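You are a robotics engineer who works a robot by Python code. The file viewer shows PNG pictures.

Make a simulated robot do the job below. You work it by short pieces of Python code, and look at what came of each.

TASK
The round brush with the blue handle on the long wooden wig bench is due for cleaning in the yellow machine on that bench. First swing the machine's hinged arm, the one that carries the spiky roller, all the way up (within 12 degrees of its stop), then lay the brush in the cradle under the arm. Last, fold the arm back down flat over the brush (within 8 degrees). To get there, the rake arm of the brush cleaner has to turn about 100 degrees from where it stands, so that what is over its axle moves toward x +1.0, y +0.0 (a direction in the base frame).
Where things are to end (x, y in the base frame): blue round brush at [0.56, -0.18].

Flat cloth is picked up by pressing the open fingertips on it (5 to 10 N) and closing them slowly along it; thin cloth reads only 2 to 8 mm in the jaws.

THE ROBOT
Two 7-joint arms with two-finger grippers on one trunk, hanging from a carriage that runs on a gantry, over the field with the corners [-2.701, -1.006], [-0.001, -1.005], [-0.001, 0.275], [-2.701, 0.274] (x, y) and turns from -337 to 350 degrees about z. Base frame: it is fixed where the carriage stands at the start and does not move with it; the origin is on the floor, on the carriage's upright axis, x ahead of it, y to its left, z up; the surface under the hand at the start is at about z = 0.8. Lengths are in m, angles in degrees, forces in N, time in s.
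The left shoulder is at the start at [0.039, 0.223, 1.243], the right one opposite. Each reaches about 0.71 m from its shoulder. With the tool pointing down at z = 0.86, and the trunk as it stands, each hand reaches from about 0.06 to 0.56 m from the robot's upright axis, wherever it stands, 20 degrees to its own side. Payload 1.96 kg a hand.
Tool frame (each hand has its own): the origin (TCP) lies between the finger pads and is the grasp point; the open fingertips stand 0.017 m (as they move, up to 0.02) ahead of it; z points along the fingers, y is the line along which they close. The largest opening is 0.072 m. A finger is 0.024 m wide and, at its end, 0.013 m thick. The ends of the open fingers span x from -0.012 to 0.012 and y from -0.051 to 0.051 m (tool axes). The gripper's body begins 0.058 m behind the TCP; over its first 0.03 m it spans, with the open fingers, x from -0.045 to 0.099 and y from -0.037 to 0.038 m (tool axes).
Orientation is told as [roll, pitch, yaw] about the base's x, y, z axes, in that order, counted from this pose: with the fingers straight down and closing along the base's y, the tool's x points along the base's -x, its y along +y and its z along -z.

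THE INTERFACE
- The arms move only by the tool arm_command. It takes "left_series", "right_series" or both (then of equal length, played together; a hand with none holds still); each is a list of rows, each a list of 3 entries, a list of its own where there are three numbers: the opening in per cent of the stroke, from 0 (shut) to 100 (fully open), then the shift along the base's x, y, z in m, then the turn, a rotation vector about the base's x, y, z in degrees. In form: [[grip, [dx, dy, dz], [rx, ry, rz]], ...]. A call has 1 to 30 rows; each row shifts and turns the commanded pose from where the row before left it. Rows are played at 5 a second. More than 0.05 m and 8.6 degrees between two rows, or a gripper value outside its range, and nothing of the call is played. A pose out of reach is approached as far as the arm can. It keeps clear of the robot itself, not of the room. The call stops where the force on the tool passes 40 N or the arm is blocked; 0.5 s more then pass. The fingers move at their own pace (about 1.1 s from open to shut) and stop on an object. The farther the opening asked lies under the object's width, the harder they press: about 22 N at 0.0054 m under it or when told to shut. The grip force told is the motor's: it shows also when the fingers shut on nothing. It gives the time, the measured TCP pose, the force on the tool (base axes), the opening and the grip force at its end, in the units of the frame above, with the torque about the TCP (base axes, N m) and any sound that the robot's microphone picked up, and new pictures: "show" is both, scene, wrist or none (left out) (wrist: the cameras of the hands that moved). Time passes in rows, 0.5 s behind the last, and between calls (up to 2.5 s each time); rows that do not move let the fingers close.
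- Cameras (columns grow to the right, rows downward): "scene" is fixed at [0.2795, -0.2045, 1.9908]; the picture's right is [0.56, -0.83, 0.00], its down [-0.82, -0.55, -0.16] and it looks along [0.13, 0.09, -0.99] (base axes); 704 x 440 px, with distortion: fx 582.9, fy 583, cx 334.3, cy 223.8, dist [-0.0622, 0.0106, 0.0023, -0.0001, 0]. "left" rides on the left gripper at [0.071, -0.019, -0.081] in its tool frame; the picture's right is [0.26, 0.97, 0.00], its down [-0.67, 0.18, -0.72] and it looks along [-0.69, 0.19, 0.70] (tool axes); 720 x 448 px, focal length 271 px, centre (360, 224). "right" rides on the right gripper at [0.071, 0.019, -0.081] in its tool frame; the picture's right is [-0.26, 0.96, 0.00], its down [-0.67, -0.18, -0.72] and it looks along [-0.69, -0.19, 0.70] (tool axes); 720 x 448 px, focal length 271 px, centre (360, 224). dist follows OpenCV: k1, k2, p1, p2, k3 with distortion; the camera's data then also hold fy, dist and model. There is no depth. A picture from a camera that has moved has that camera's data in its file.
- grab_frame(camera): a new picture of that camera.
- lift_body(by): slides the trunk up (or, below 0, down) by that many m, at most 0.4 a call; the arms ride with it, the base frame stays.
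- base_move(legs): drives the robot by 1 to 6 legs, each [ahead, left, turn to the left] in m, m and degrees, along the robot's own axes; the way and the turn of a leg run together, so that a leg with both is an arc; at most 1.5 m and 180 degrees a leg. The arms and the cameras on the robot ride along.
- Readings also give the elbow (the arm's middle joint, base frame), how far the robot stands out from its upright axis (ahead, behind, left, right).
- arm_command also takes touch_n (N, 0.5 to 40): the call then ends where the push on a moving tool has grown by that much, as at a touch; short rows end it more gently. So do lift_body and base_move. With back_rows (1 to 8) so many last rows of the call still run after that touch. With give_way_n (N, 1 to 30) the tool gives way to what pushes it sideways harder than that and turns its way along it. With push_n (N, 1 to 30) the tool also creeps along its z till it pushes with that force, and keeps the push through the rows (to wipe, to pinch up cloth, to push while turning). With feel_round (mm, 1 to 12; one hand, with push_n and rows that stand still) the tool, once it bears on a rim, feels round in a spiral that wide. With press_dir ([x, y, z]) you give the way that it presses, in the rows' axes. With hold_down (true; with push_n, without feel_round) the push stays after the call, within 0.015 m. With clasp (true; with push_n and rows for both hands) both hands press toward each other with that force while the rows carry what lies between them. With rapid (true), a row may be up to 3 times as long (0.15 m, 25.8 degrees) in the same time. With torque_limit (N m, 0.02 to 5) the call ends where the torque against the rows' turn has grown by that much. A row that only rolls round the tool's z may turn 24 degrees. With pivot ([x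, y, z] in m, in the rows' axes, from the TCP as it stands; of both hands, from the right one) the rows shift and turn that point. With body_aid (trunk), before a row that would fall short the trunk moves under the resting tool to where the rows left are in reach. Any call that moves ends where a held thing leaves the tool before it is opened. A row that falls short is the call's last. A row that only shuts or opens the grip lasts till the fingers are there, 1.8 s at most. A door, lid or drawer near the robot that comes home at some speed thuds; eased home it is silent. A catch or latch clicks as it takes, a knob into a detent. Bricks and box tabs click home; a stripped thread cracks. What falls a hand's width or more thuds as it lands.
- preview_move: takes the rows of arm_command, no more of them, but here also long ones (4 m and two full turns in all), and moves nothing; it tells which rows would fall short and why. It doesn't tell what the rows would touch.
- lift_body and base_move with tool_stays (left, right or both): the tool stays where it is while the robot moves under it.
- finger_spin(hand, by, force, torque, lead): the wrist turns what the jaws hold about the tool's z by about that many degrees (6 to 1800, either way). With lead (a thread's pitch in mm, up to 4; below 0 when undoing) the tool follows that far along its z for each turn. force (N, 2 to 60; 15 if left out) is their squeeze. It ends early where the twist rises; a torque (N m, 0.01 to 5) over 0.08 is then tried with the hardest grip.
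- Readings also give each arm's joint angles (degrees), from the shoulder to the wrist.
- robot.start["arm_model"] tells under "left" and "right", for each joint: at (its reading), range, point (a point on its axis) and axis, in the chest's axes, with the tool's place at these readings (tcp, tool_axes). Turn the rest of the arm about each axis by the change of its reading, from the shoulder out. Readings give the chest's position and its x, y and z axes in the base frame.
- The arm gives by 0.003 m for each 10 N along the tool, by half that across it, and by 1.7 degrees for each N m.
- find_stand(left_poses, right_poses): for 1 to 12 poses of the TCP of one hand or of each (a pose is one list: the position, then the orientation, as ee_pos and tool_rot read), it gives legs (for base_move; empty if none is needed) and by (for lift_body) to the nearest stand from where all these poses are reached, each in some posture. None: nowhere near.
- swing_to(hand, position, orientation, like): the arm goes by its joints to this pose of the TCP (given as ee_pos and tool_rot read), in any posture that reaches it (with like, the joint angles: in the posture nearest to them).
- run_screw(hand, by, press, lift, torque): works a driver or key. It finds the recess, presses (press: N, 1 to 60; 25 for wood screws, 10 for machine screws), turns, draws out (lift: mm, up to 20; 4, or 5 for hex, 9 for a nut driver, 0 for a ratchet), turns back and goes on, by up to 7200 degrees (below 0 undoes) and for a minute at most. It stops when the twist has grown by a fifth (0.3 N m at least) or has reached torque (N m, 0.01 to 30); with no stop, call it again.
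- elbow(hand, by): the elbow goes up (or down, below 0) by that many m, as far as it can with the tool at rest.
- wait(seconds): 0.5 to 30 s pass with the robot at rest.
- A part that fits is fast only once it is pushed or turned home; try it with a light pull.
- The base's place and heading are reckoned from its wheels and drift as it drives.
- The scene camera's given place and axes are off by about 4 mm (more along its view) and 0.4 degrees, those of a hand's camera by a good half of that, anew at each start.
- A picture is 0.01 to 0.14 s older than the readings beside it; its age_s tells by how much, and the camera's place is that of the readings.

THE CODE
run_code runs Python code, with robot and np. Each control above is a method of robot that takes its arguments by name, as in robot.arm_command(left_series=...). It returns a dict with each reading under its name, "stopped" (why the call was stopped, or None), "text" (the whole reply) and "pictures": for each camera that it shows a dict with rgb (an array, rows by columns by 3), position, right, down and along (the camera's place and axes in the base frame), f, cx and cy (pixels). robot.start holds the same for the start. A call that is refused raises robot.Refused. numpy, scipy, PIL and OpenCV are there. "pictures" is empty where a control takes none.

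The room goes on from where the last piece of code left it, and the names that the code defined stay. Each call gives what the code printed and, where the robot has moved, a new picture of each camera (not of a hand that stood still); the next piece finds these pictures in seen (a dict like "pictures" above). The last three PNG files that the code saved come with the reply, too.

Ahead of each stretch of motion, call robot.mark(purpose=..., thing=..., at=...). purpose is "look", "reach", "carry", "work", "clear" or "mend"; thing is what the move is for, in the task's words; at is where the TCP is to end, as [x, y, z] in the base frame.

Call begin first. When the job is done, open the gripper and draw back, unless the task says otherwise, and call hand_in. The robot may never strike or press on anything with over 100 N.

Request:
begin()

```text
The code runs in /workdir/runs/start0.
time_s: 0.0
left_ee_pos: [0.3633, 0.0543, 1.3184]
left_tool_rot: [0.1, 0.0, 0.0]
left_force: [0.0, 0.3, -0.6]
left_wrist_torque: [0.0, -0.02, 0.0]
left_width: 0.0719
left_finger_force: 0.0
left_joint angles: [166.1, -6.4, 32.6, 79.9, 23.0, -84.5, 10.2]
left_elbow: [0.1234, 0.1806, 1.4866]
right_ee_pos: [0.3763, -0.3459, 1.2329]
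right_tool_rot: [-0.1, 0.0, -0.1]
right_force: [0.2, 0.1, -0.4]
right_wrist_torque: [-0.01, 0.01, 0.02]
right_width: 0.072
right_finger_force: 0.0
right_joint angles: [163.6, 1.5, -26.4, 97.3, -15.1, -66.6, -11.9]
right_elbow: [0.1376, -0.242, 1.4864]
trunk travel left (down, up): [-0.566, 0.274]
robot x, y, heading: [-0.0025, -0.0014, 0.4]
stands out: [0.421, 0.094, 0.279, 0.398]
chest position: [-0.0021, 0.0, 1.243]
chest axes: [[1.0, 0.0, 0.0], [0.0, 1.0, 0.0], [0.0, 0.0, 1.0]]
at 0 s; pictures: scene, right, left
```

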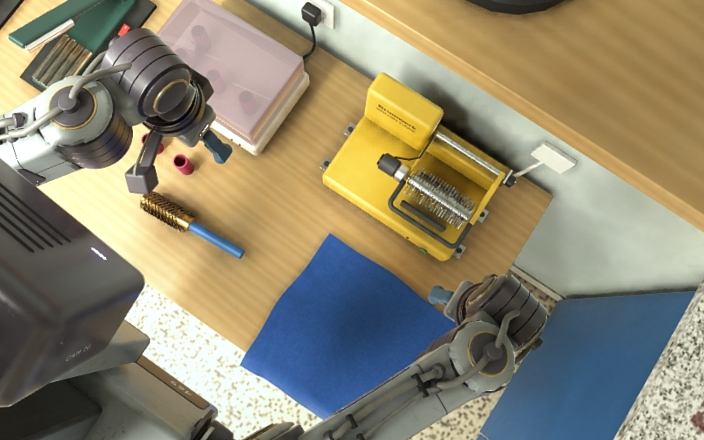

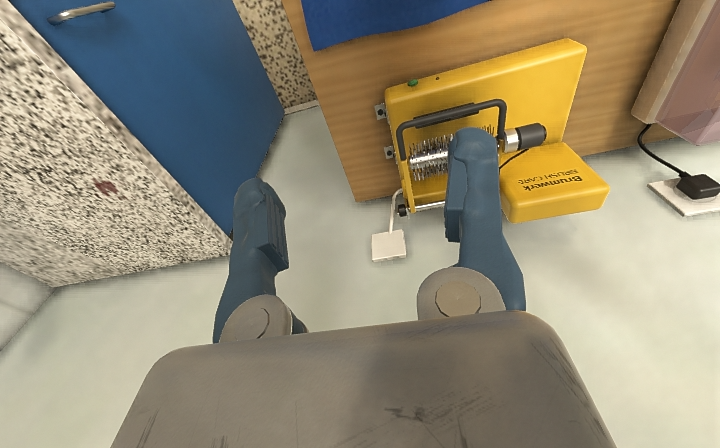

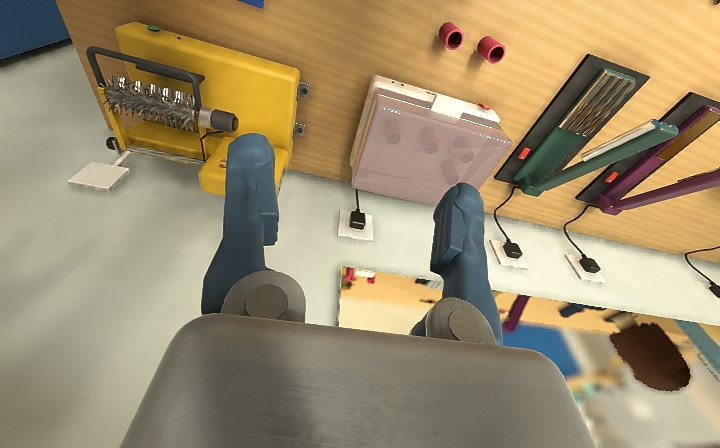

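```python
from PIL import Image
import cv2
print(robot.start.keys())
for k,v in robot.start.items():
    if k not in('pictures','text'): print(k,v)
P0=robot.start['pictures']
for c,p in P0.items():
    print(c,{k:v for k,v in p.items() if k!='rgb'})
def crop(p,box,s,name):
    im=Image.fromarray(np.asarray(p['rgb'],dtype=np.uint8)).crop(box)
    im=im.resize((im.width*s,im.height*s),Image.LANCZOS); im.save(name)
crop(P0['scene'],(300,60,550,280),5,'a.png')
crop(P0['right'],(360,20,630,250),4,'b.png')
crop(P0['left'],(60,0,330,210),4,'c.png')
```

```text
dict_keys(['stopped', 'text', 'time_s', 'left_ee_pos', 'left_tool_rot', 'left_force', 'left_wrist_torque', 'left_width', 'left_finger_force', 'left_joint angles', 'left_elbow', 'right_ee_pos', 'right_tool_rot', 'right_force', 'right_wrist_torque', 'right_width', 'right_finger_force', 'right_joint angles', 'right_elbow', 'trunk travel left (down, up)', 'robot x, y, heading', 'stands out', 'chest position', 'chest axes', 'pictures', 'arm_model'])
stopped None
time_s 0.0
left_ee_pos [0.3633, 0.0543, 1.3184]
left_tool_rot [0.1, 0.0, 0.0]
left_force [0.0, 0.3, -0.6]
left_wrist_torque [0.0, -0.02, 0.0]
left_width 0.0719
left_finger_force 0.0
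left_joint angles [166.1, -6.4, 32.6, 79.9, 23.0, -84.5, 10.2]
left_elbow [0.1234, 0.1806, 1.4866]
right_ee_pos [0.3763, -0.3459, 1.2329]
right_tool_rot [-0.1, 0.0, -0.1]
right_force [0.2, 0.1, -0.4]
right_wrist_torque [-0.01, 0.01, 0.02]
right_width 0.072
right_finger_force 0.0
right_joint angles [163.6, 1.5, -26.4, 97.3, -15.1, -66.6, -11.9]
right_elbow [0.1376, -0.242, 1.4864]
trunk travel left (down, up) [-0.566, 0.274]
robot x, y, heading [-0.0025, -0.0014, 0.4]
stands out [0.421, 0.094, 0.279, 0.398]
chest position [-0.0021, 0.0, 1.243]
chest axes [[1.0, 0.0, 0.0], [0.0, 1.0, 0.0], [0.0, 0.0, 1.0]]
arm_model {'left': {'at': [166.13, -6.44, 32.58, 79.93, 23.01, -84.53, 10.17], 'range': [[-66.0, 170.0], [-23.0, 147.0], [-147.0, 147.0], [2.0, 144.0], [-84.0, 84.0], [-115.0, 115.0], [-172.0, 172.0]], 'point': [[0.04, 0.1579, 0.0], [0.04, 0.2227, 0.0], [0.0586, 0.2139, 0.0754], [0.1244, 0.1786, 0.2442], [0.2969, 0.0666, 0.2539], [0.3649, 0.0544, 0.2473], [0.3649, 0.0544, 0.1923]], 'axis': [[0.0, -1.0, 0.0], [-0.9709, 0.0, 0.2396], [-0.2381, 0.1122, -0.9647], [0.5455, 0.8373, -0.0373], [0.0939, -0.0169, 0.9954], [-0.1765, -0.9843, -0.0001], [0.0001, -0.0001, 1.0]], 'slides': [False, False, False, False, False, False, False], 'tcp': [0.3649, 0.0544, 0.0743], 'tool_axes': [[-1.0, 0.0, 0.0001], [0.0, 1.0, 0.0001], [-0.0001, 0.0001, -1.0]]}, 'right': {'at': [163.62, 1.46, -26.41, 97.35, -15.13, -66.57, -11.87], 'range': [[-66.0, 170.0], [-23.0, 147.0], [-147.0, 147.0], [2.0, 144.0], [-84.0, 84.0], [-115.0, 115.0], [-172.0, 172.0]], 'point': [[0.04, -0.1579, 0.0], [0.04, -0.2227, 0.0], [0.062, -0.2247, 0.075], [0.1372, -0.2417, 0.2426], [0.3139, -0.3332, 0.1898], [0.3762, -0.3464, 0.1622], [0.3762, -0.3463, 0.1072]], 'axis': [[0.0, -1.0, 0.0], [0.9594, 0.0, -0.282], [0.2819,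 -0.0254, 0.9591], [0.4332, 0.8953, -0.1036], [-0.389, 0.0821, -0.9176], [-0.206, -0.9786, -0.0002], [0.0, 0.0002, -1.0]], 'slides': [False, False, False, False, False, False, False], 'tcp': [0.3762, -0.3463, -0.0108], 'tool_axes': [[-1.0, 0.0003, 0.0], [0.0003, 1.0, 0.0002], [0.0, 0.0002, -1.0]]}}
scene {'position': array([ 0.2795, -0.2045,  1.9908]), 'right': array([ 0.5599, -0.8286,  0.    ]), 'down': array([-0.8181, -0.5528, -0.1585]), 'along': array([ 0.1313,  0.0887, -0.9874]), 'f': 582.9, 'cx': 334.3, 'cy': 223.8, 'fy': 583.0, 'dist': array([-0.0622,  0.0106,  0.0023, -0.0001,  0.    ]), 'model': 'radial', 'age_s': 0.036}
right {'position': array([ 0.3042, -0.3283,  1.3138]), 'right': array([0.2622, 0.965 , 0.001 ]), 'down': array([ 0.6745, -0.184 ,  0.7149]), 'along': array([ 0.6901, -0.1867, -0.6992]), 'f': 270.8, 'cx': 360.0, 'cy': 224.0, 'age_s': 0.028}
left {'position': array([0.2932, 0.0353, 1.3991]), 'right': array([-2.628e-01,  9.649e-01, -5.000e-04]), 'down': array([0.6736, 0.1839, 0.7158]), 'along': array([ 0.6907,  0.1878, -0.6983]), 'f': 270.8, 'cx': 360.0, 'cy': 224.0, 'age_s': 0.045}
at 0 s; pictures: a.png, b.png, c.png
```

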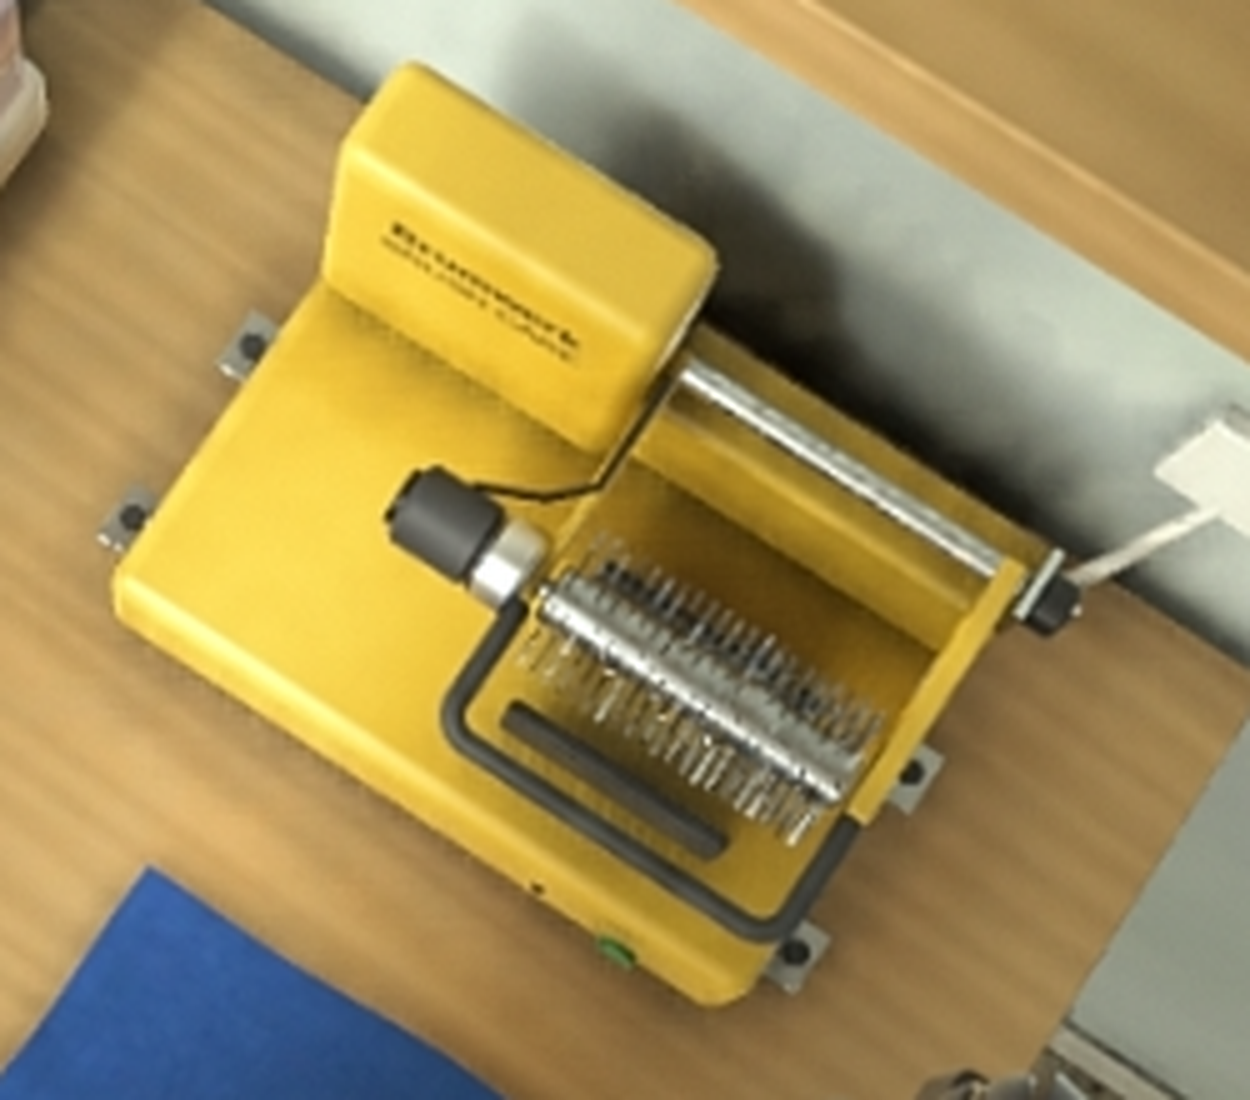

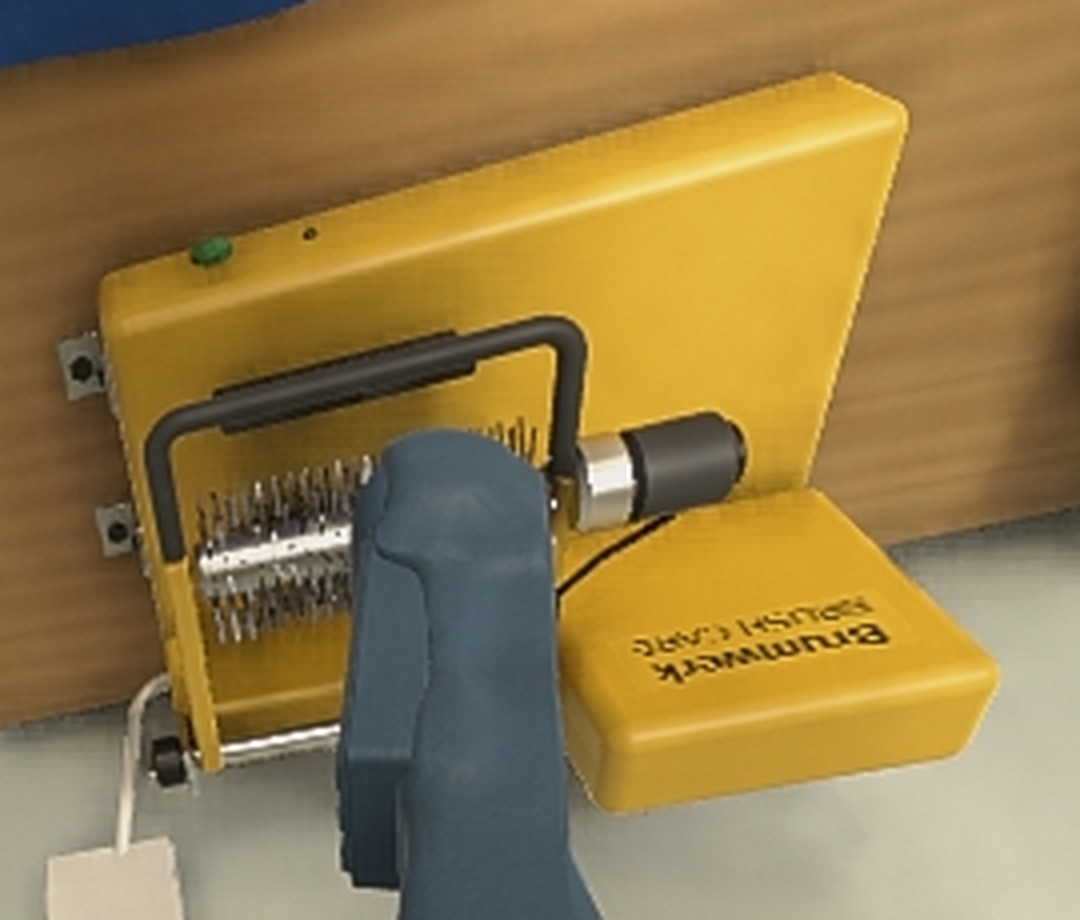

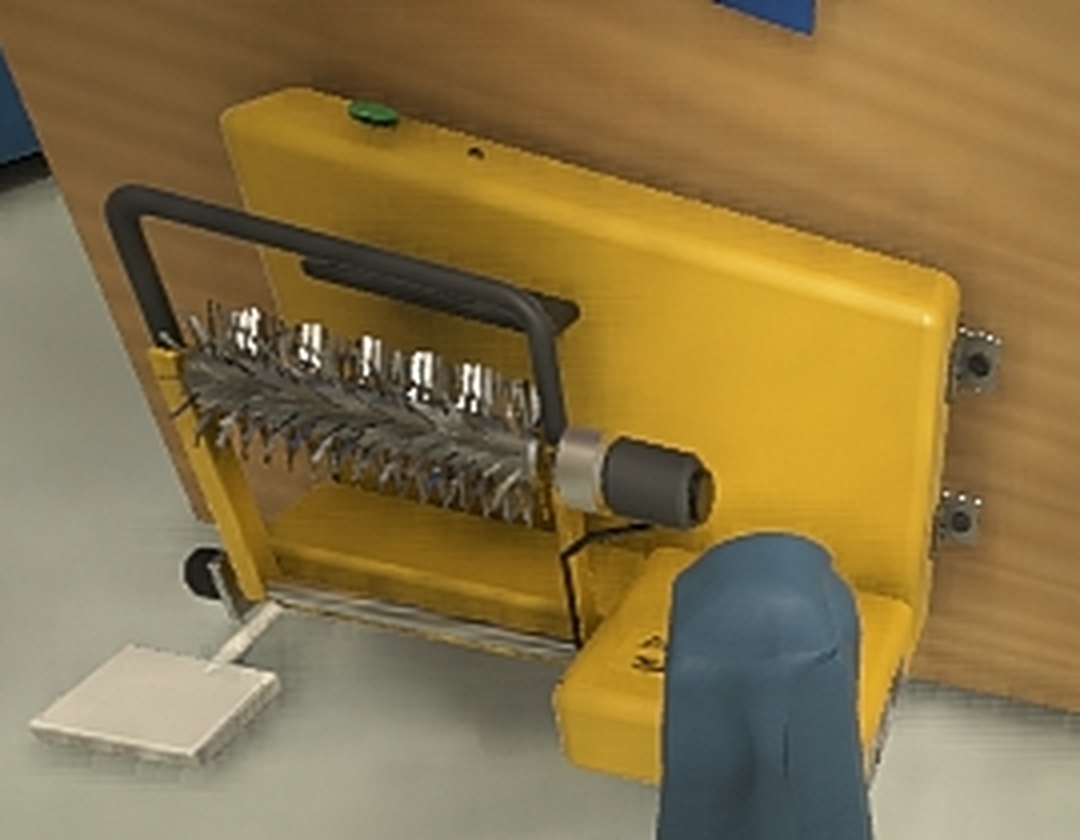

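```python
def ray(p,u,v):
    f=p['f'];fy=p.get('fy',f)
    if 'dist' in p and p['dist'] is not None:
        K=np.array([[f,0,p['cx']],[0,fy,p['cy']],[0,0,1]])
        x,y=cv2.undistortPoints(np.array([[[u,v]]],float),K,np.array(p['dist'],float))[0,0]
    else: x,y=(u-p['cx'])/f,(v-p['cy'])/fy
    d=np.array(p['along'])+x*np.array(p['right'])+y*np.array(p['down'])
    return np.array(p['position'],float),d/np.linalg.norm(d)
def proj(p,X):
    X=np.atleast_2d(X)-np.array(p['position'])
    c=np.stack([X@p['right'],X@p['down'],X@p['along']],1)
    f=p['f'];fy=p.get('fy',f)
    K=np.array([[f,0,p['cx']],[0,fy,p['cy']],[0,0,1]])
    d=np.array(p['dist'],float) if p.get('dist') is not None else np.zeros(5)
    return cv2.projectPoints(c,np.zeros(3),np.zeros(3),K,d)[0][:,0]
def tri(*obs):
    A=np.zeros((3,3));b=np.zeros(3);R=[]
    for p,u,v in obs:
        o,d=ray(p,u,v);M=np.eye(3)-np.outer(d,d);A+=M;b+=M@o;R.append((o,M))
    X=np.linalg.solve(A,b)
    return X.round(4),[round(float(np.linalg.norm(M@(X-o))),4) for o,M in R]
def onz(p,u,v,z):
    o,d=ray(p,u,v);return (o+d*(z-o[2])/d[2]).round(4)
S=lambda x,y:(P0['scene'],300+x/5-.5,60+y/5-.5)
Rr=lambda x,y:(P0['right'],360+x/4-.5,20+y/4-.5)
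L=lambda x,y:(P0['left'],60+x/4-.5,y/4-.5)
print('green',tri(S(617,950),Rr(211,250),L(373,113)))
print('led',tri(S(538,888),Rr(310,234),L(476,153)))
print('handle corner -y',tri(S(770,930),Rr(163,428),L(125,198)))
print('handle corner +y',tri(S(455,725),Rr(565,330),L(528,300)))
print('handle root -y',tri(S(850,822),Rr(174,560),L(168,347)))
print('handle root +y',tri(S(517,603),Rr(563,472),L(552,440)))
print('motor end',tri(S(405,495),Rr(738,450),L(700,494)))
print('knob',tri(S(1052,606),Rr(168,762),L(205,572)))
print('axle -y',tri(S(1000,568),Rr(220,752),L(265,592)))
print('axle +y',tri(S(685,372),L(578,650)))
print('bolt1',tri(S(133,517),L(978,366)))
print('bolt2',tri(S(252,347),L(960,522)))
print('bolt3',tri(S(795,952),Rr(82,368)))
print('bolt4',tri(S(911,772),Rr(117,531)))
print('rail -y',tri(S(720,848),Rr(220,410),L(305,265)))
print('rail +y',tri(S(508,715),Rr(465,352),L(570,315)))
crop(P0['scene'],(120,140,280,290),7,'a.png')
```

```text
green (array([ 0.4841, -0.2822,  0.8282]), [0.0083, 0.0053, 0.0036])
led (array([ 0.4882, -0.242 ,  0.8281]), [0.0076, 0.0047, 0.0036])
handle corner -y (array([ 0.5021, -0.3174,  0.9345]), [0.0081, 0.0049, 0.0041])
handle corner +y (array([ 0.5015, -0.1795,  0.9348]), [0.0074, 0.003, 0.005])
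handle root -y (array([ 0.5547, -0.3209,  0.9373]), [0.0066, 0.0039, 0.0031])
handle root +y (array([ 0.5538, -0.1755,  0.9396]), [0.0075, 0.0033, 0.0048])
motor end (array([ 0.5631, -0.1164,  0.9395]), [0.0074, 0.004, 0.0051])
knob (array([ 0.6642, -0.3414,  0.9378]), [0.0085, 0.004, 0.0053])
axle -y (array([ 0.6663, -0.3173,  0.9376]), [0.0077, 0.005, 0.0049])
axle +y (array([ 0.6614, -0.1776,  0.9454]), [0.0064, 0.0064])
bolt1 (array([ 0.5259, -0.0176,  0.8227]), [0.0059, 0.0059])
bolt2 (array([ 0.6171, -0.0173,  0.8143]), [0.0063, 0.0063])
bolt3 (array([ 0.5491, -0.3485,  0.7434]), [0.0023, 0.0023])
bolt4 (array([ 0.6401, -0.3477,  0.7588]), [0.0029, 0.0029])
rail -y (array([ 0.5295, -0.2912,  0.8837]), [0.0089, 0.0078, 0.0045])
rail +y (array([ 0.5315, -0.1928,  0.8709]), [0.0066, 0.002, 0.0047])
at 0 s; pictures: a.png
```

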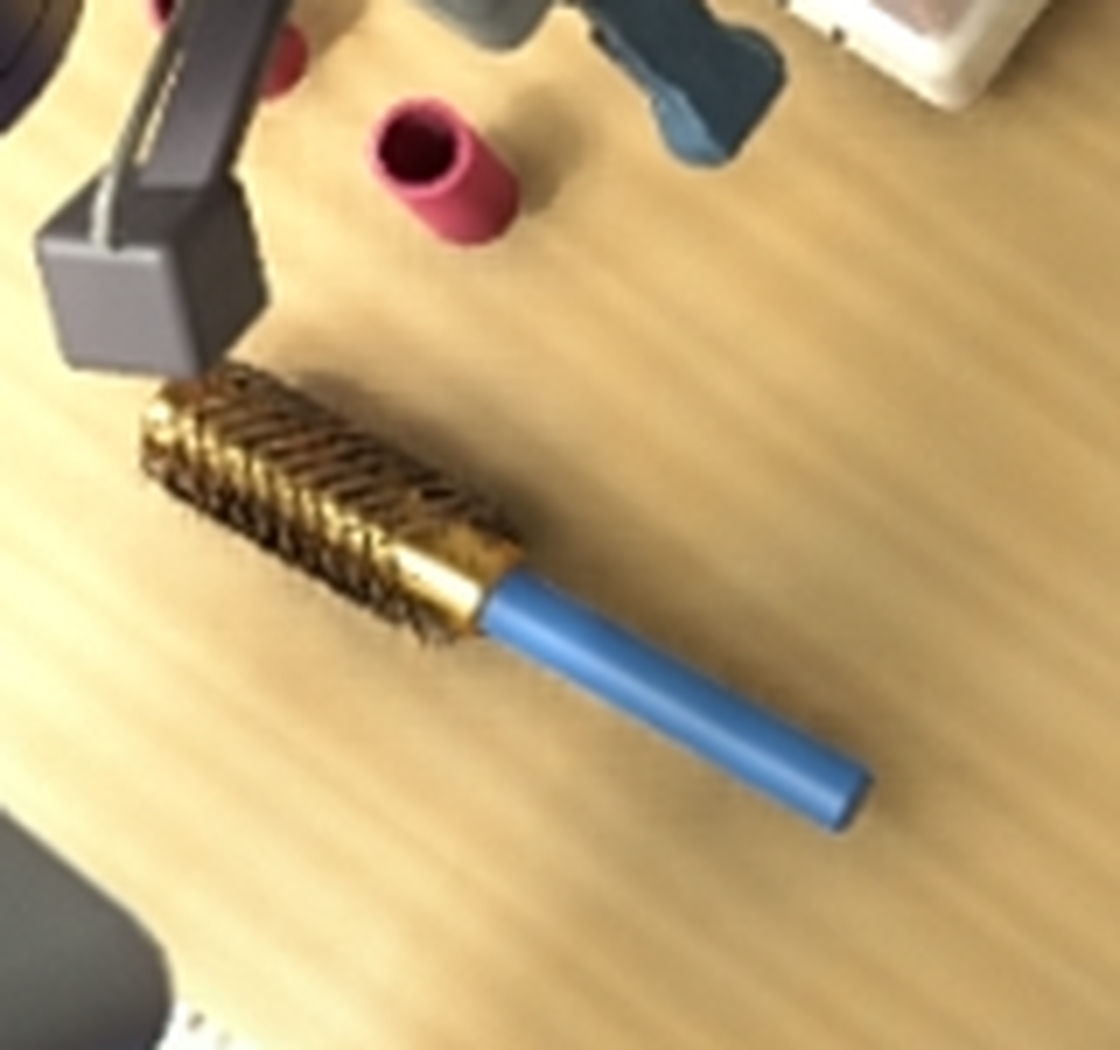

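```python
from scipy.spatial.transform import Rotation as Rot
from scipy.optimize import least_squares
pts={'green':(S(617,950),Rr(211,250),L(373,113)),
'led':(S(538,888),Rr(310,234),L(476,153)),
'hc-':(S(770,930),Rr(163,428),L(125,198)),
'hc+':(S(455,725),Rr(565,330),L(528,300)),
'hr-':(S(850,822),Rr(174,560),L(168,347)),
'hr+':(S(517,603),Rr(563,472),L(552,440)),
'motor':(S(405,495),Rr(738,450),L(700,494)),
'knob':(S(1052,606),Rr(168,762),L(205,572)),
'axle-':(S(1000,568),Rr(220,752),L(265,592)),
'bolt1':(S(133,517),L(978,366)),'bolt2':(S(252,347),L(960,522)),'bolt3':(S(795,952),Rr(82,368)),'bolt4':(S(911,772),Rr(117,531)),
'roll':((P0['scene'],120+417/7-.5,140+145/7-.5),(P0['left'],454,39)),
'cloth':(S(150,868),L(812,35)),
'plug':((P0['scene'],311,13),(P0['left'],357.5,219),(P0['right'],698,186)),
}
for k,o in pts.items():
    if len(o)==3: print(k,tri(*o[1:]))
def adj(p,d):
    q=dict(p);R=Rot.from_rotvec(d[3:]).as_matrix()
    q['position']=np.array(p['position'])+d[:3]
    for k in('right','down','along'): q[k]=R@np.array(p[k])
    return q
names=list(pts)
def cname(p):
    for c in P0:
        if P0[c] is p: return c
def res(x):
    cams={c:adj(P0[c],x[6*i:6*i+6]) for i,c in enumerate(['scene','right','left'])}
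    r=[]
    for j,n in enumerate(names):
        X=x[18+3*j:21+3*j]
        for p,u,v in pts[n]:
            r+=list((proj(cams[cname(p)],X)[0]-[u,v])/0.6)
    sg=np.array([.004]*3+[np.radians(.4)]*3)
    r+=list(x[:6]/sg)+list(x[6:12]/sg/.6)+list(x[12:18]/sg/.6)
    zs=[x[18+3*names.index('bolt%d'%i)+2] for i in(1,2,3,4)]
    r+=list((np.array(zs)-np.mean(zs))/.001)
    return np.array(r)
x0=np.concatenate([np.zeros(18)]+[tri(*pts[n])[0] for n in names])
s=least_squares(res,x0);x=s.x
print(s.cost)
for i in range(3):print(x[6*i:6*i+3].round(4),np.degrees(x[6*i+3:6*i+6]).round(2))
for j,n in enumerate(names):print(n,x[18+3*j:21+3*j].round(4))
SC=adj(P0['scene'],x[:6])
B=lambda x,y:(120+x/7-.5,140+y/7-.5)
for n,uv,z in[('tip',B(150,420),.825),('neck',B(505,595),.82),('end',B(858,800),.812)]:print(n,onz(SC,*uv,z))
```

```text
green (array([ 0.4807, -0.285 ,  0.8287]), [0.0016, 0.0016])
led (array([ 0.485 , -0.2447,  0.8291]), [0.0014, 0.0014])
hc- (array([ 0.4978, -0.3193,  0.9362]), [0.0014, 0.0014])
hc+ (array([ 0.4968, -0.1817,  0.9376]), [0.0, 0.0])
hr- (array([ 0.5527, -0.3239,  0.9372]), [0.0009, 0.0009])
hr+ (array([ 0.5501, -0.1789,  0.9416]), [0.0007, 0.0007])
motor (array([ 0.5568, -0.1192,  0.9438]), [0.0011, 0.0011])
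knob (array([ 0.6583, -0.3433,  0.9406]), [0.0011, 0.0011])
axle- (array([ 0.6608, -0.3192,  0.9403]), [0.0026, 0.0026])
plug (array([0.723 , 0.1459, 0.9507]), [0.0006, 0.0006])
17.517699115822992
[-0.0032 -0.0001 -0.0012] [-0.41  0.25 -0.16]
[ 0.0012 -0.0003 -0.0013] [-0.15 -0.11  0.06]
[-0.      0.0003  0.0017] [ 0.16  0.15 -0.03]
green [ 0.4822 -0.2859  0.8246]
led [ 0.4863 -0.2456  0.8249]
hc- [ 0.4994 -0.3206  0.9334]
hc+ [ 0.4986 -0.1826  0.9346]
hr- [ 0.5526 -0.3241  0.936 ]
hr+ [ 0.5512 -0.179   0.9391]
motor [ 0.5594 -0.1195  0.9402]
knob [ 0.6604 -0.3441  0.9385]
axle- [ 0.6626 -0.32    0.9381]
bolt1 [ 0.5272 -0.0208  0.8021]
bolt2 [ 0.6168 -0.0208  0.8021]
bolt3 [ 0.5266 -0.3492  0.802 ]
bolt4 [ 0.6171 -0.3496  0.8019]
roll [0.3549 0.2164 0.865 ]
cloth [ 0.4095 -0.1086  0.7958]
plug [0.7281 0.1491 0.9461]
tip [0.2473 0.2478 0.825 ]
neck [0.2637 0.1318 0.82  ]
end [0.2723 0.0133 0.812 ]
at 0 s; pictures: none, as the robot has not moved
```

```python
from scipy.spatial.transform import Slerp
RD=np.diag([-1.,1,-1])
def Rrpy(rpy): return Rot.from_euler('xyz',rpy,degrees=True)
def ori(yaw,lean): # lean: fingers swung forward (+x) from straight down
    return Rot.from_euler('y',-lean,degrees=True)*Rot.from_euler('z',yaw,degrees=True)
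def axes(R): return R.as_matrix()@RD
def rows_from(p0,R0,seq):
    rows=[];p=np.array(p0,float);R=R0
    for g,q,Q in seq:
        rows.append([float(g),[float(a) for a in (np.array(q)-p)],[float(a) for a in (Q*R.inv()).as_rotvec(degrees=True)]])
        p=np.array(q,float);R=Q
    return rows
st=robot.start
cur_p=np.array(st['right_ee_pos']);cur_R=Rrpy(st['right_tool_rot'])
AX=np.array([.661,-.251,.938]);RAD=.166
def bar(a): a=np.radians(a);return AX+RAD*np.array([-np.cos(a),0,np.sin(a)])
print(axes(ori(90,60)).round(2))
seq=[(45,[.443,-.251,.965],ori(90,60)),(45,bar(0),ori(90,60))]+[(10,bar(a),ori(90,60-a*.05)) for a in(25,50,75,100)]
seq+=[(35,bar(100)+[-.05,0,.03],ori(90,55)),(60,[.265,.11,.92],ori(96,0)),(60,[.265,.11,.825],ori(96,0)),(10,[.28,.10,.93],ori(86,0)),(10,[.40,-.03,.95],ori(0,0)),(10,[.54,-.155,.94],ori(-90,12)),(10,[.56,-.155,.872],ori(-90,12))]
r=robot.preview_move(right_series=rows_from(cur_p,cur_R,seq));print(r['text'])
poses=[list(map(float,q))+list(map(float,Q.as_euler('xyz',degrees=True))) for g,q,Q in seq[1:]]
print(robot.find_stand(right_poses=poses))
```

```text
[[-0.   -0.5   0.87]
 [-1.    0.    0.  ]
 [-0.   -0.87 -0.5 ]]
right hand would fall short: row 9 (row 9: the arm would meet the robot's body; short by 0.014 m and 0.0 degrees; another posture of the arm reaches the last pose; with body_aid the robot looks for a place from which the rows are in reach)
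{'stopped': None, 'text': 'legs: [[0.0, 0.0, 30.0]]\nby: 0.0', 'legs': [[0.0, 0.0, 30.0]], 'by': 0.0, 'pictures': {}}
at 0 s; pictures: scene
```

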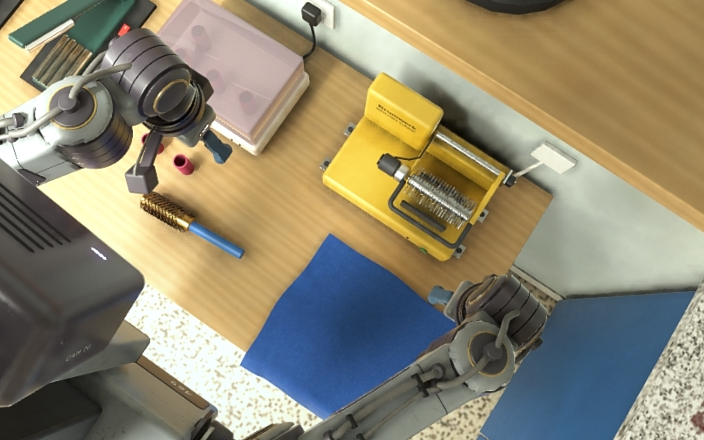

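```python
for dz in(.04,.08,.12,.16):
    s2=[(g,np.array(q)+[0,0,dz],Q) for g,q,Q in seq]
    r=robot.preview_move(right_series=rows_from(cur_p,cur_R,s2));print(dz,r['text'])
for dz in(.08,.12):
    s2=[(g,np.array(q)+[0,0.02,dz],Q) for g,q,Q in seq]
    r=robot.preview_move(right_series=rows_from(cur_p,cur_R,s2));print('y+2cm',dz,r['text'])
```

```text
0.04 every row is in reach
0.08 right hand would fall short: row 11 (row 11: the arm would meet the other arm; short by 0.076 m and 37.0 degrees; another posture of the arm reaches the last pose; with body_aid the robot looks for a place from which the rows are in reach)
0.12 right hand would fall short: row 11, 12, 13 (row 11: the arm would meet the other arm; short by 0.088 m and 42.0 degrees; another posture of the arm reaches the last pose; with body_aid the robot looks for a place from which the rows are in reach)
0.16 right hand would fall short: row 8, 9, 10, 11, 12 (row 8: the arm would meet the robot's body; short by 0.22 m and 21.0 degrees; another posture of the arm reaches the last pose; with body_aid the robot looks for a place from which the rows are in reach)
y+2cm 0.08 right hand would fall short: row 8, 9, 10, 11 (row 8: joint 2, 5 at its end (1 is at the shoulder); short by 0.024 m and 2.0 degrees; another posture of the arm reaches the last pose; with body_aid the robot looks for a place from which the rows are in reach)
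y+2cm 0.12 right hand would fall short: row 8, 9, 10, 11, 12 (row 8: the arm would meet the robot's body; short by 0.246 m and 24.0 degrees; another posture of the arm reaches the last pose; with body_aid the robot looks for a place from which the rows are in reach)
at 0 s; pictures: scene
```

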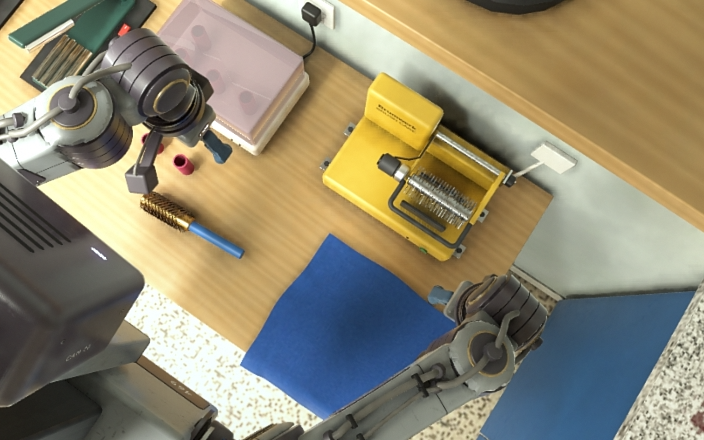

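```python
def test(dz,gy,lean,side=0,gx=.266):
    Qs=Rot.from_euler('x',side,degrees=True)
    s=seq[:7]+[(60,[gx+.01,gy-.01,.90],Qs*ori(96,lean)),(60,[gx,gy,.82],Qs*ori(96,lean)),(10,[gx+.02,gy-.03,.89],ori(96,lean)),(10,[.36,-.10,.93],ori(0,0)),(10,[.54,-.155,.93],ori(-90,12)),(10,[.56,-.145,.868],ori(-90,12))]
    s2=[(g,np.array(q)+[0,0,dz],Q) for g,q,Q in s]
    print(dz,gy,lean,side,robot.preview_move(right_series=rows_from(cur_p,cur_R,s2))['text'][:170])
for dz in(0,.03,.05):
    for gy,lean,side in[(.095,0,0),(.11,0,0),(.11,-8,0),(.12,-8,0)]:
        test(dz,gy,lean,side)
```

```text
0 0.095 0 0 every row is in reach
0 0.11 0 0 right hand would fall short: row 9 (row 9: the arm would meet the robot's body; short by 0.012 m and 0.0 degrees; another posture of the arm reaches the last pose; with b
0 0.11 -8 0 right hand would fall short: row 9 (row 9: joint 2, 5 at its end (1 is at the shoulder); short by 0.061 m and 0.0 degrees; another posture of the arm reaches the last pos
0 0.12 -8 0 right hand would fall short: row 8, 9, 10 (row 8: joint 2, 5 at its end (1 is at the shoulder); short by 0.01 m and 1.0 degrees; another posture of the arm reaches the la
0.03 0.095 0 0 every row is in reach
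0.03 0.11 0 0 every row is in reach
0.03 0.11 -8 0 right hand would fall short: row 9 (row 9: joint 2, 5 at its end (1 is at the shoulder); short by 0.044 m and 0.0 degrees; another posture of the arm reaches the last pos
0.03 0.12 -8 0 right hand would fall short: row 9, 10 (row 9: joint 2, 5 at its end (1 is at the shoulder); short by 0.081 m and 0.0 degrees; another posture of the arm reaches the last
0.05 0.095 0 0 every row is in reach
0.05 0.11 0 0 every row is in reach
0.05 0.11 -8 0 right hand would fall short: row 9 (row 9: joint 2, 5 at its end (1 is at the shoulder); short by 0.029 m and 0.0 degrees; another posture of the arm reaches the last pos
0.05 0.12 -8 0 right hand would fall short: row 9 (row 9: joint 2, 5 at its end (1 is at the shoulder); short by 0.081 m and 0.0 degrees; another posture of the arm reaches the last pos
at 0 s; pictures: scene
```

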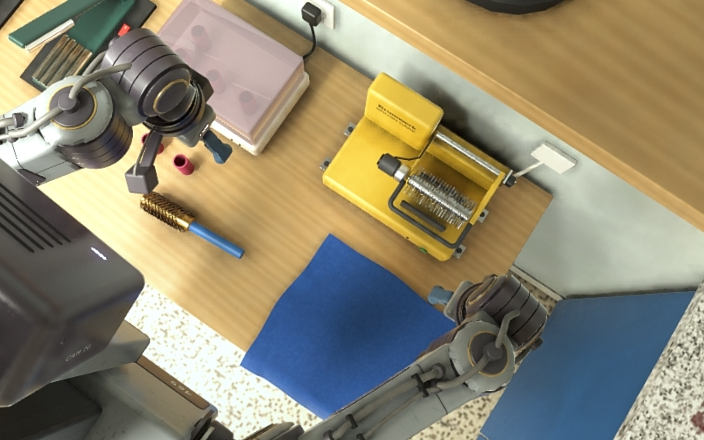

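```python
def test2(dz,gy,lean):
    gx=.266
    s=seq[:7]+[(60,[gx+.01,gy-.01,.90],ori(96,lean)),(60,[gx,gy,.82],ori(96,lean)),(10,[gx+.02,gy-.03,.89],ori(96,lean)),(10,[.36,-.08,.93],ori(0,0)),(10,[.54,-.155,.93],ori(-90,8)),(10,[.56,-.15,.868],ori(-90,8)),(50,[.54,-.15,.95],ori(-90,15)),(40,bar(100)+[-.06,0,.035],ori(-90,55))]+[(10,bar(a),ori(-90,60-a*.05)) for a in(100,75,50,25,0)]+[(50,[.42,-.25,1.0],ori(-90,55))]
    s2=[(g,np.array(q)+[0,0,dz],Q) for g,q,Q in s]
    print(dz,gy,lean,robot.preview_move(right_series=rows_from(cur_p,cur_R,s2))['text'][:250])
for a in[(0,.10,0),(0,.11,4),(.04,.11,0),(.04,.12,0),(.04,.115,4)]: test2(*a)
```

```text
0 0.1 0 right hand would fall short: row 13 (row 13: the arm is stretched; short by 0.006 m and 0.0 degrees; another posture of the arm reaches the last pose; with body_aid the robot looks for a place from which the rows are in reach)
0 0.11 4 right hand would fall short: row 13 (row 13: the arm is stretched; short by 0.006 m and 0.0 degrees; another posture of the arm reaches the last pose; with body_aid the robot looks for a place from which the rows are in reach)
0.04 0.11 0 every row is in reach
0.04 0.12 0 right hand would fall short: row 9 (row 9: joint 2, 5 at its end (1 is at the shoulder); short by 0.071 m and 0.0 degrees; another posture of the arm reaches the last pose; with body_aid the robot looks for a place from which the rows are in reach)
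0.04 0.115 4 right hand would fall short: row 9 (row 9: joint 2, 5 at its end (1 is at the shoulder); short by 0.01 m and 0.0 degrees; another posture of the arm reaches the last pose; with body_aid the robot looks for a place from which the rows are in reach)
at 0 s; pictures: scene
```

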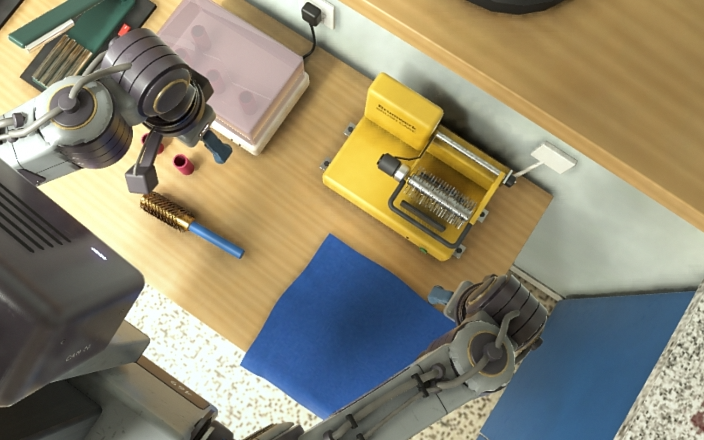

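```python
from scipy.interpolate import CubicSpline
def ease(n,a=.3):
    t=np.linspace(0,1,2001);v=np.minimum(1,np.minimum(t,1-t)/a+.05);s=np.cumsum(v);s=(s-s[0])/(s[-1]-s[0])
    return np.interp(np.arange(1,n+1)/n,t,s)
def bez(P,t):
    P=[np.array(p,float) for p in P]
    while len(P)>1:P=[a*(1-t)+b*t for a,b in zip(P[:-1],P[1:])]
    return P[0]
def path(ctrl,R1,g0,g1,n):
    sl=Slerp([0,1],Rot.concatenate([cur_R,R1]))
    return [(g1,bez([cur_p]+ctrl,t),sl(t)) for t in ease(n)]
def rep(r):
    for k in('stopped','time_s','right_ee_pos','right_tool_rot','right_force','right_wrist_torque','right_width','right_finger_force','right_joint angles','right_elbow','chest position'):print(k,r.get(k))
    for k in r:
        if 'sound' in k or 'heard' in k or 'mean' in k:print(k,r[k])
def play(s,**kw):
    global cur_p,cur_R,last
    r=robot.arm_command(right_series=rows_from(cur_p,cur_R,s),**kw);last=r
    if r['stopped']: cur_p=np.array(r['right_ee_pos']);cur_R=Rrpy(r['right_tool_rot'])
    else: cur_p=np.array(s[-1][1],float);cur_R=s[-1][2]
    rep(r);print('aim',cur_p.round(4));return r
goal=[.452,-.251,.962]
robot.mark(purpose='reach',thing="handle of the brush cleaner's rake arm",at=[.495,-.251,.936])
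r=robot.lift_body(by=-0.04);rep(r)
cur_p=np.array(r['right_ee_pos']);cur_R=Rrpy(r['right_tool_rot'])
s=path([[.385,-.27,1.01],goal],ori(90,60),100,45,19)
r=play(s,show='both');P1=r['pictures'];r1=r
print(r['text'])
```

```text
stopped None
time_s 1.1
right_ee_pos [0.3766, -0.3467, 1.1925]
right_tool_rot [-0.1, -0.1, -0.1]
right_force [0.8, 0.2, 0.3]
right_wrist_torque [0.0, -0.02, 0.01]
right_width 0.072
right_finger_force 0.0
right_joint angles [163.7, 1.5, -26.3, 97.3, -14.9, -66.6, -12.0]
right_elbow [0.1359, -0.2442, 1.4453]
chest position [-0.0006, 0.0002, 1.204]
stopped None
time_s 5.2
right_ee_pos [0.4515, -0.2498, 0.9606]
right_tool_rot [-59.8, 0.3, 89.9]
right_force [0.3, -0.7, 0.4]
right_wrist_torque [0.02, -0.01, 0.01]
right_width 0.0322
right_finger_force 0.0
right_joint angles [120.8, -8.2, -14.3, 122.2, -17.0, 60.1, -91.0]
right_elbow [0.2745, -0.1943, 1.3129]
chest position [-0.0017, 0.0004, 1.2042]
aim [ 0.452 -0.251  0.962]
time_s: 5.2
left_ee_pos: [0.3639, 0.0531, 1.2775]
left_tool_rot: [0.1, 0.0, 0.0]
left_force: [0.0, -0.2, -0.2]
left_wrist_torque: [-0.01, 0.05, -0.05]
left_width: 0.0719
left_finger_force: 0.0
left_joint angles: [166.2, -6.4, 32.3, 80.3, 21.7, -84.3, 11.2]
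left_elbow: [0.1258, 0.1798, 1.4451]
right_ee_pos: [0.4515, -0.2498, 0.9606]
right_tool_rot: [-59.8, 0.3, 89.9]
right_force: [0.3, -0.7, 0.4]
right_wrist_torque: [0.02, -0.01, 0.01]
right_width: 0.0322
right_finger_force: 0.0
right_joint angles: [120.8, -8.2, -14.3, 122.2, -17.0, 60.1, -91.0]
right_elbow: [0.2745, -0.1943, 1.3129]
right joints allow a turn about the tool's z of: [350.0, -100.0]
trunk travel left (down, up): [-0.526, 0.314]
robot x, y, heading: [-0.0025, -0.0014, 0.4]
stands out: [0.484, 0.094, 0.279, 0.35]
chest position: [-0.0017, 0.0004, 1.2042]
chest axes: [[1.0, 0.0, 0.0], [0.0, 1.0, 0.0], [0.0, 0.0, 1.0]]
at 5 s; pictures: scene, right, left
```

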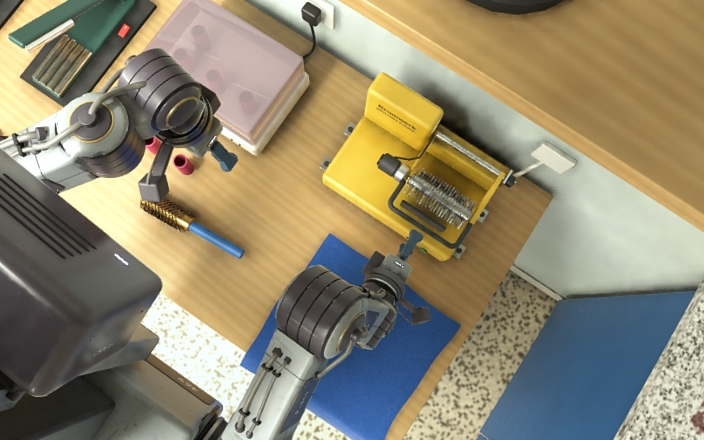

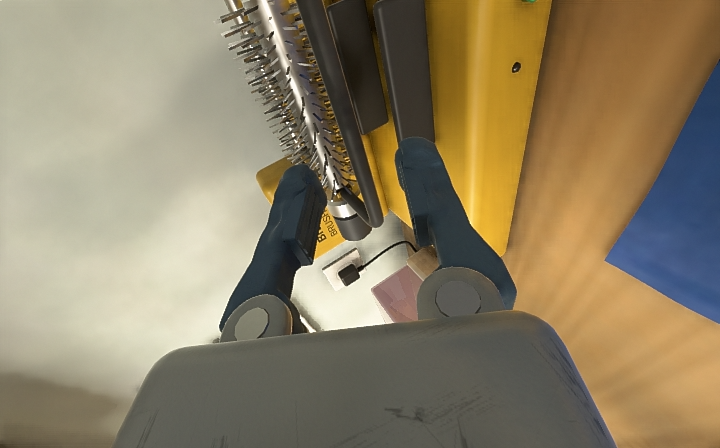

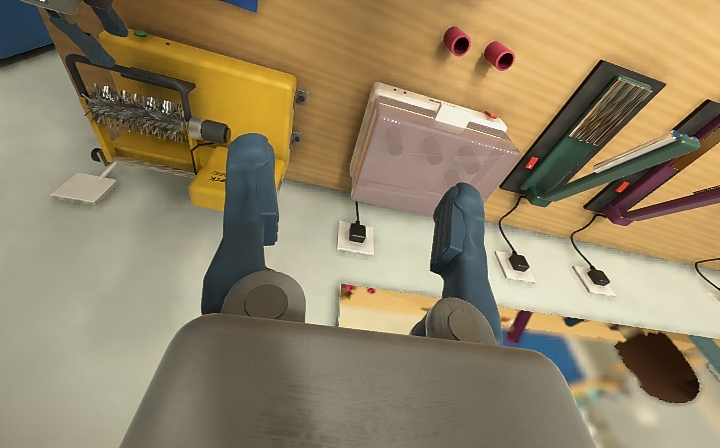

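```python
P1=dict(seen)
def overlay(p,lines,box,s,name):
    im=Image.fromarray(np.asarray(p['rgb'],dtype=np.uint8)).crop(box)
    a=np.array(im.resize((im.width*s,im.height*s),Image.LANCZOS))
    for A,Bq,col in lines:
        X=np.linspace(A,Bq,12);uv=(proj(p,X)+.5-box[:2])*s
        for q in uv: cv2.circle(a,tuple(int(v) for v in q),2,col,-1)
    Image.fromarray(a).save(name)
ln=[([.495,-.32,.934],[.495,-.18,.934],(255,0,0)),([.661,-.32,.938],[.661,-.18,.938],(0,255,0)),([.56,-.32,.938],[.56,-.12,.938],(0,0,255)),([.4863,-.2456,.8249],[.4863,-.2456,.8249],(255,0,255))]
overlay(P1['right'],ln,(200,0,560,270),4,'a.png')
overlay(P0['right'],ln,(380,80,560,230),7,'b.png')
overlay(P1['left'],ln,(40,20,250,190),6,'c.png')
print({k:v for k,v in P1['right'].items() if k!='rgb'})
```

```text
{'position': array([ 0.3703, -0.3226,  0.9848]), 'right': array([-0.4836,  0.259 , -0.836 ]), 'down': array([-0.5246,  0.6789,  0.5138]), 'along': array([ 0.7006,  0.6871, -0.1925]), 'f': 270.8, 'cx': 360.0, 'cy': 224.0, 'age_s': 0.046}
at 5 s; pictures: a.png, b.png, c.png
```

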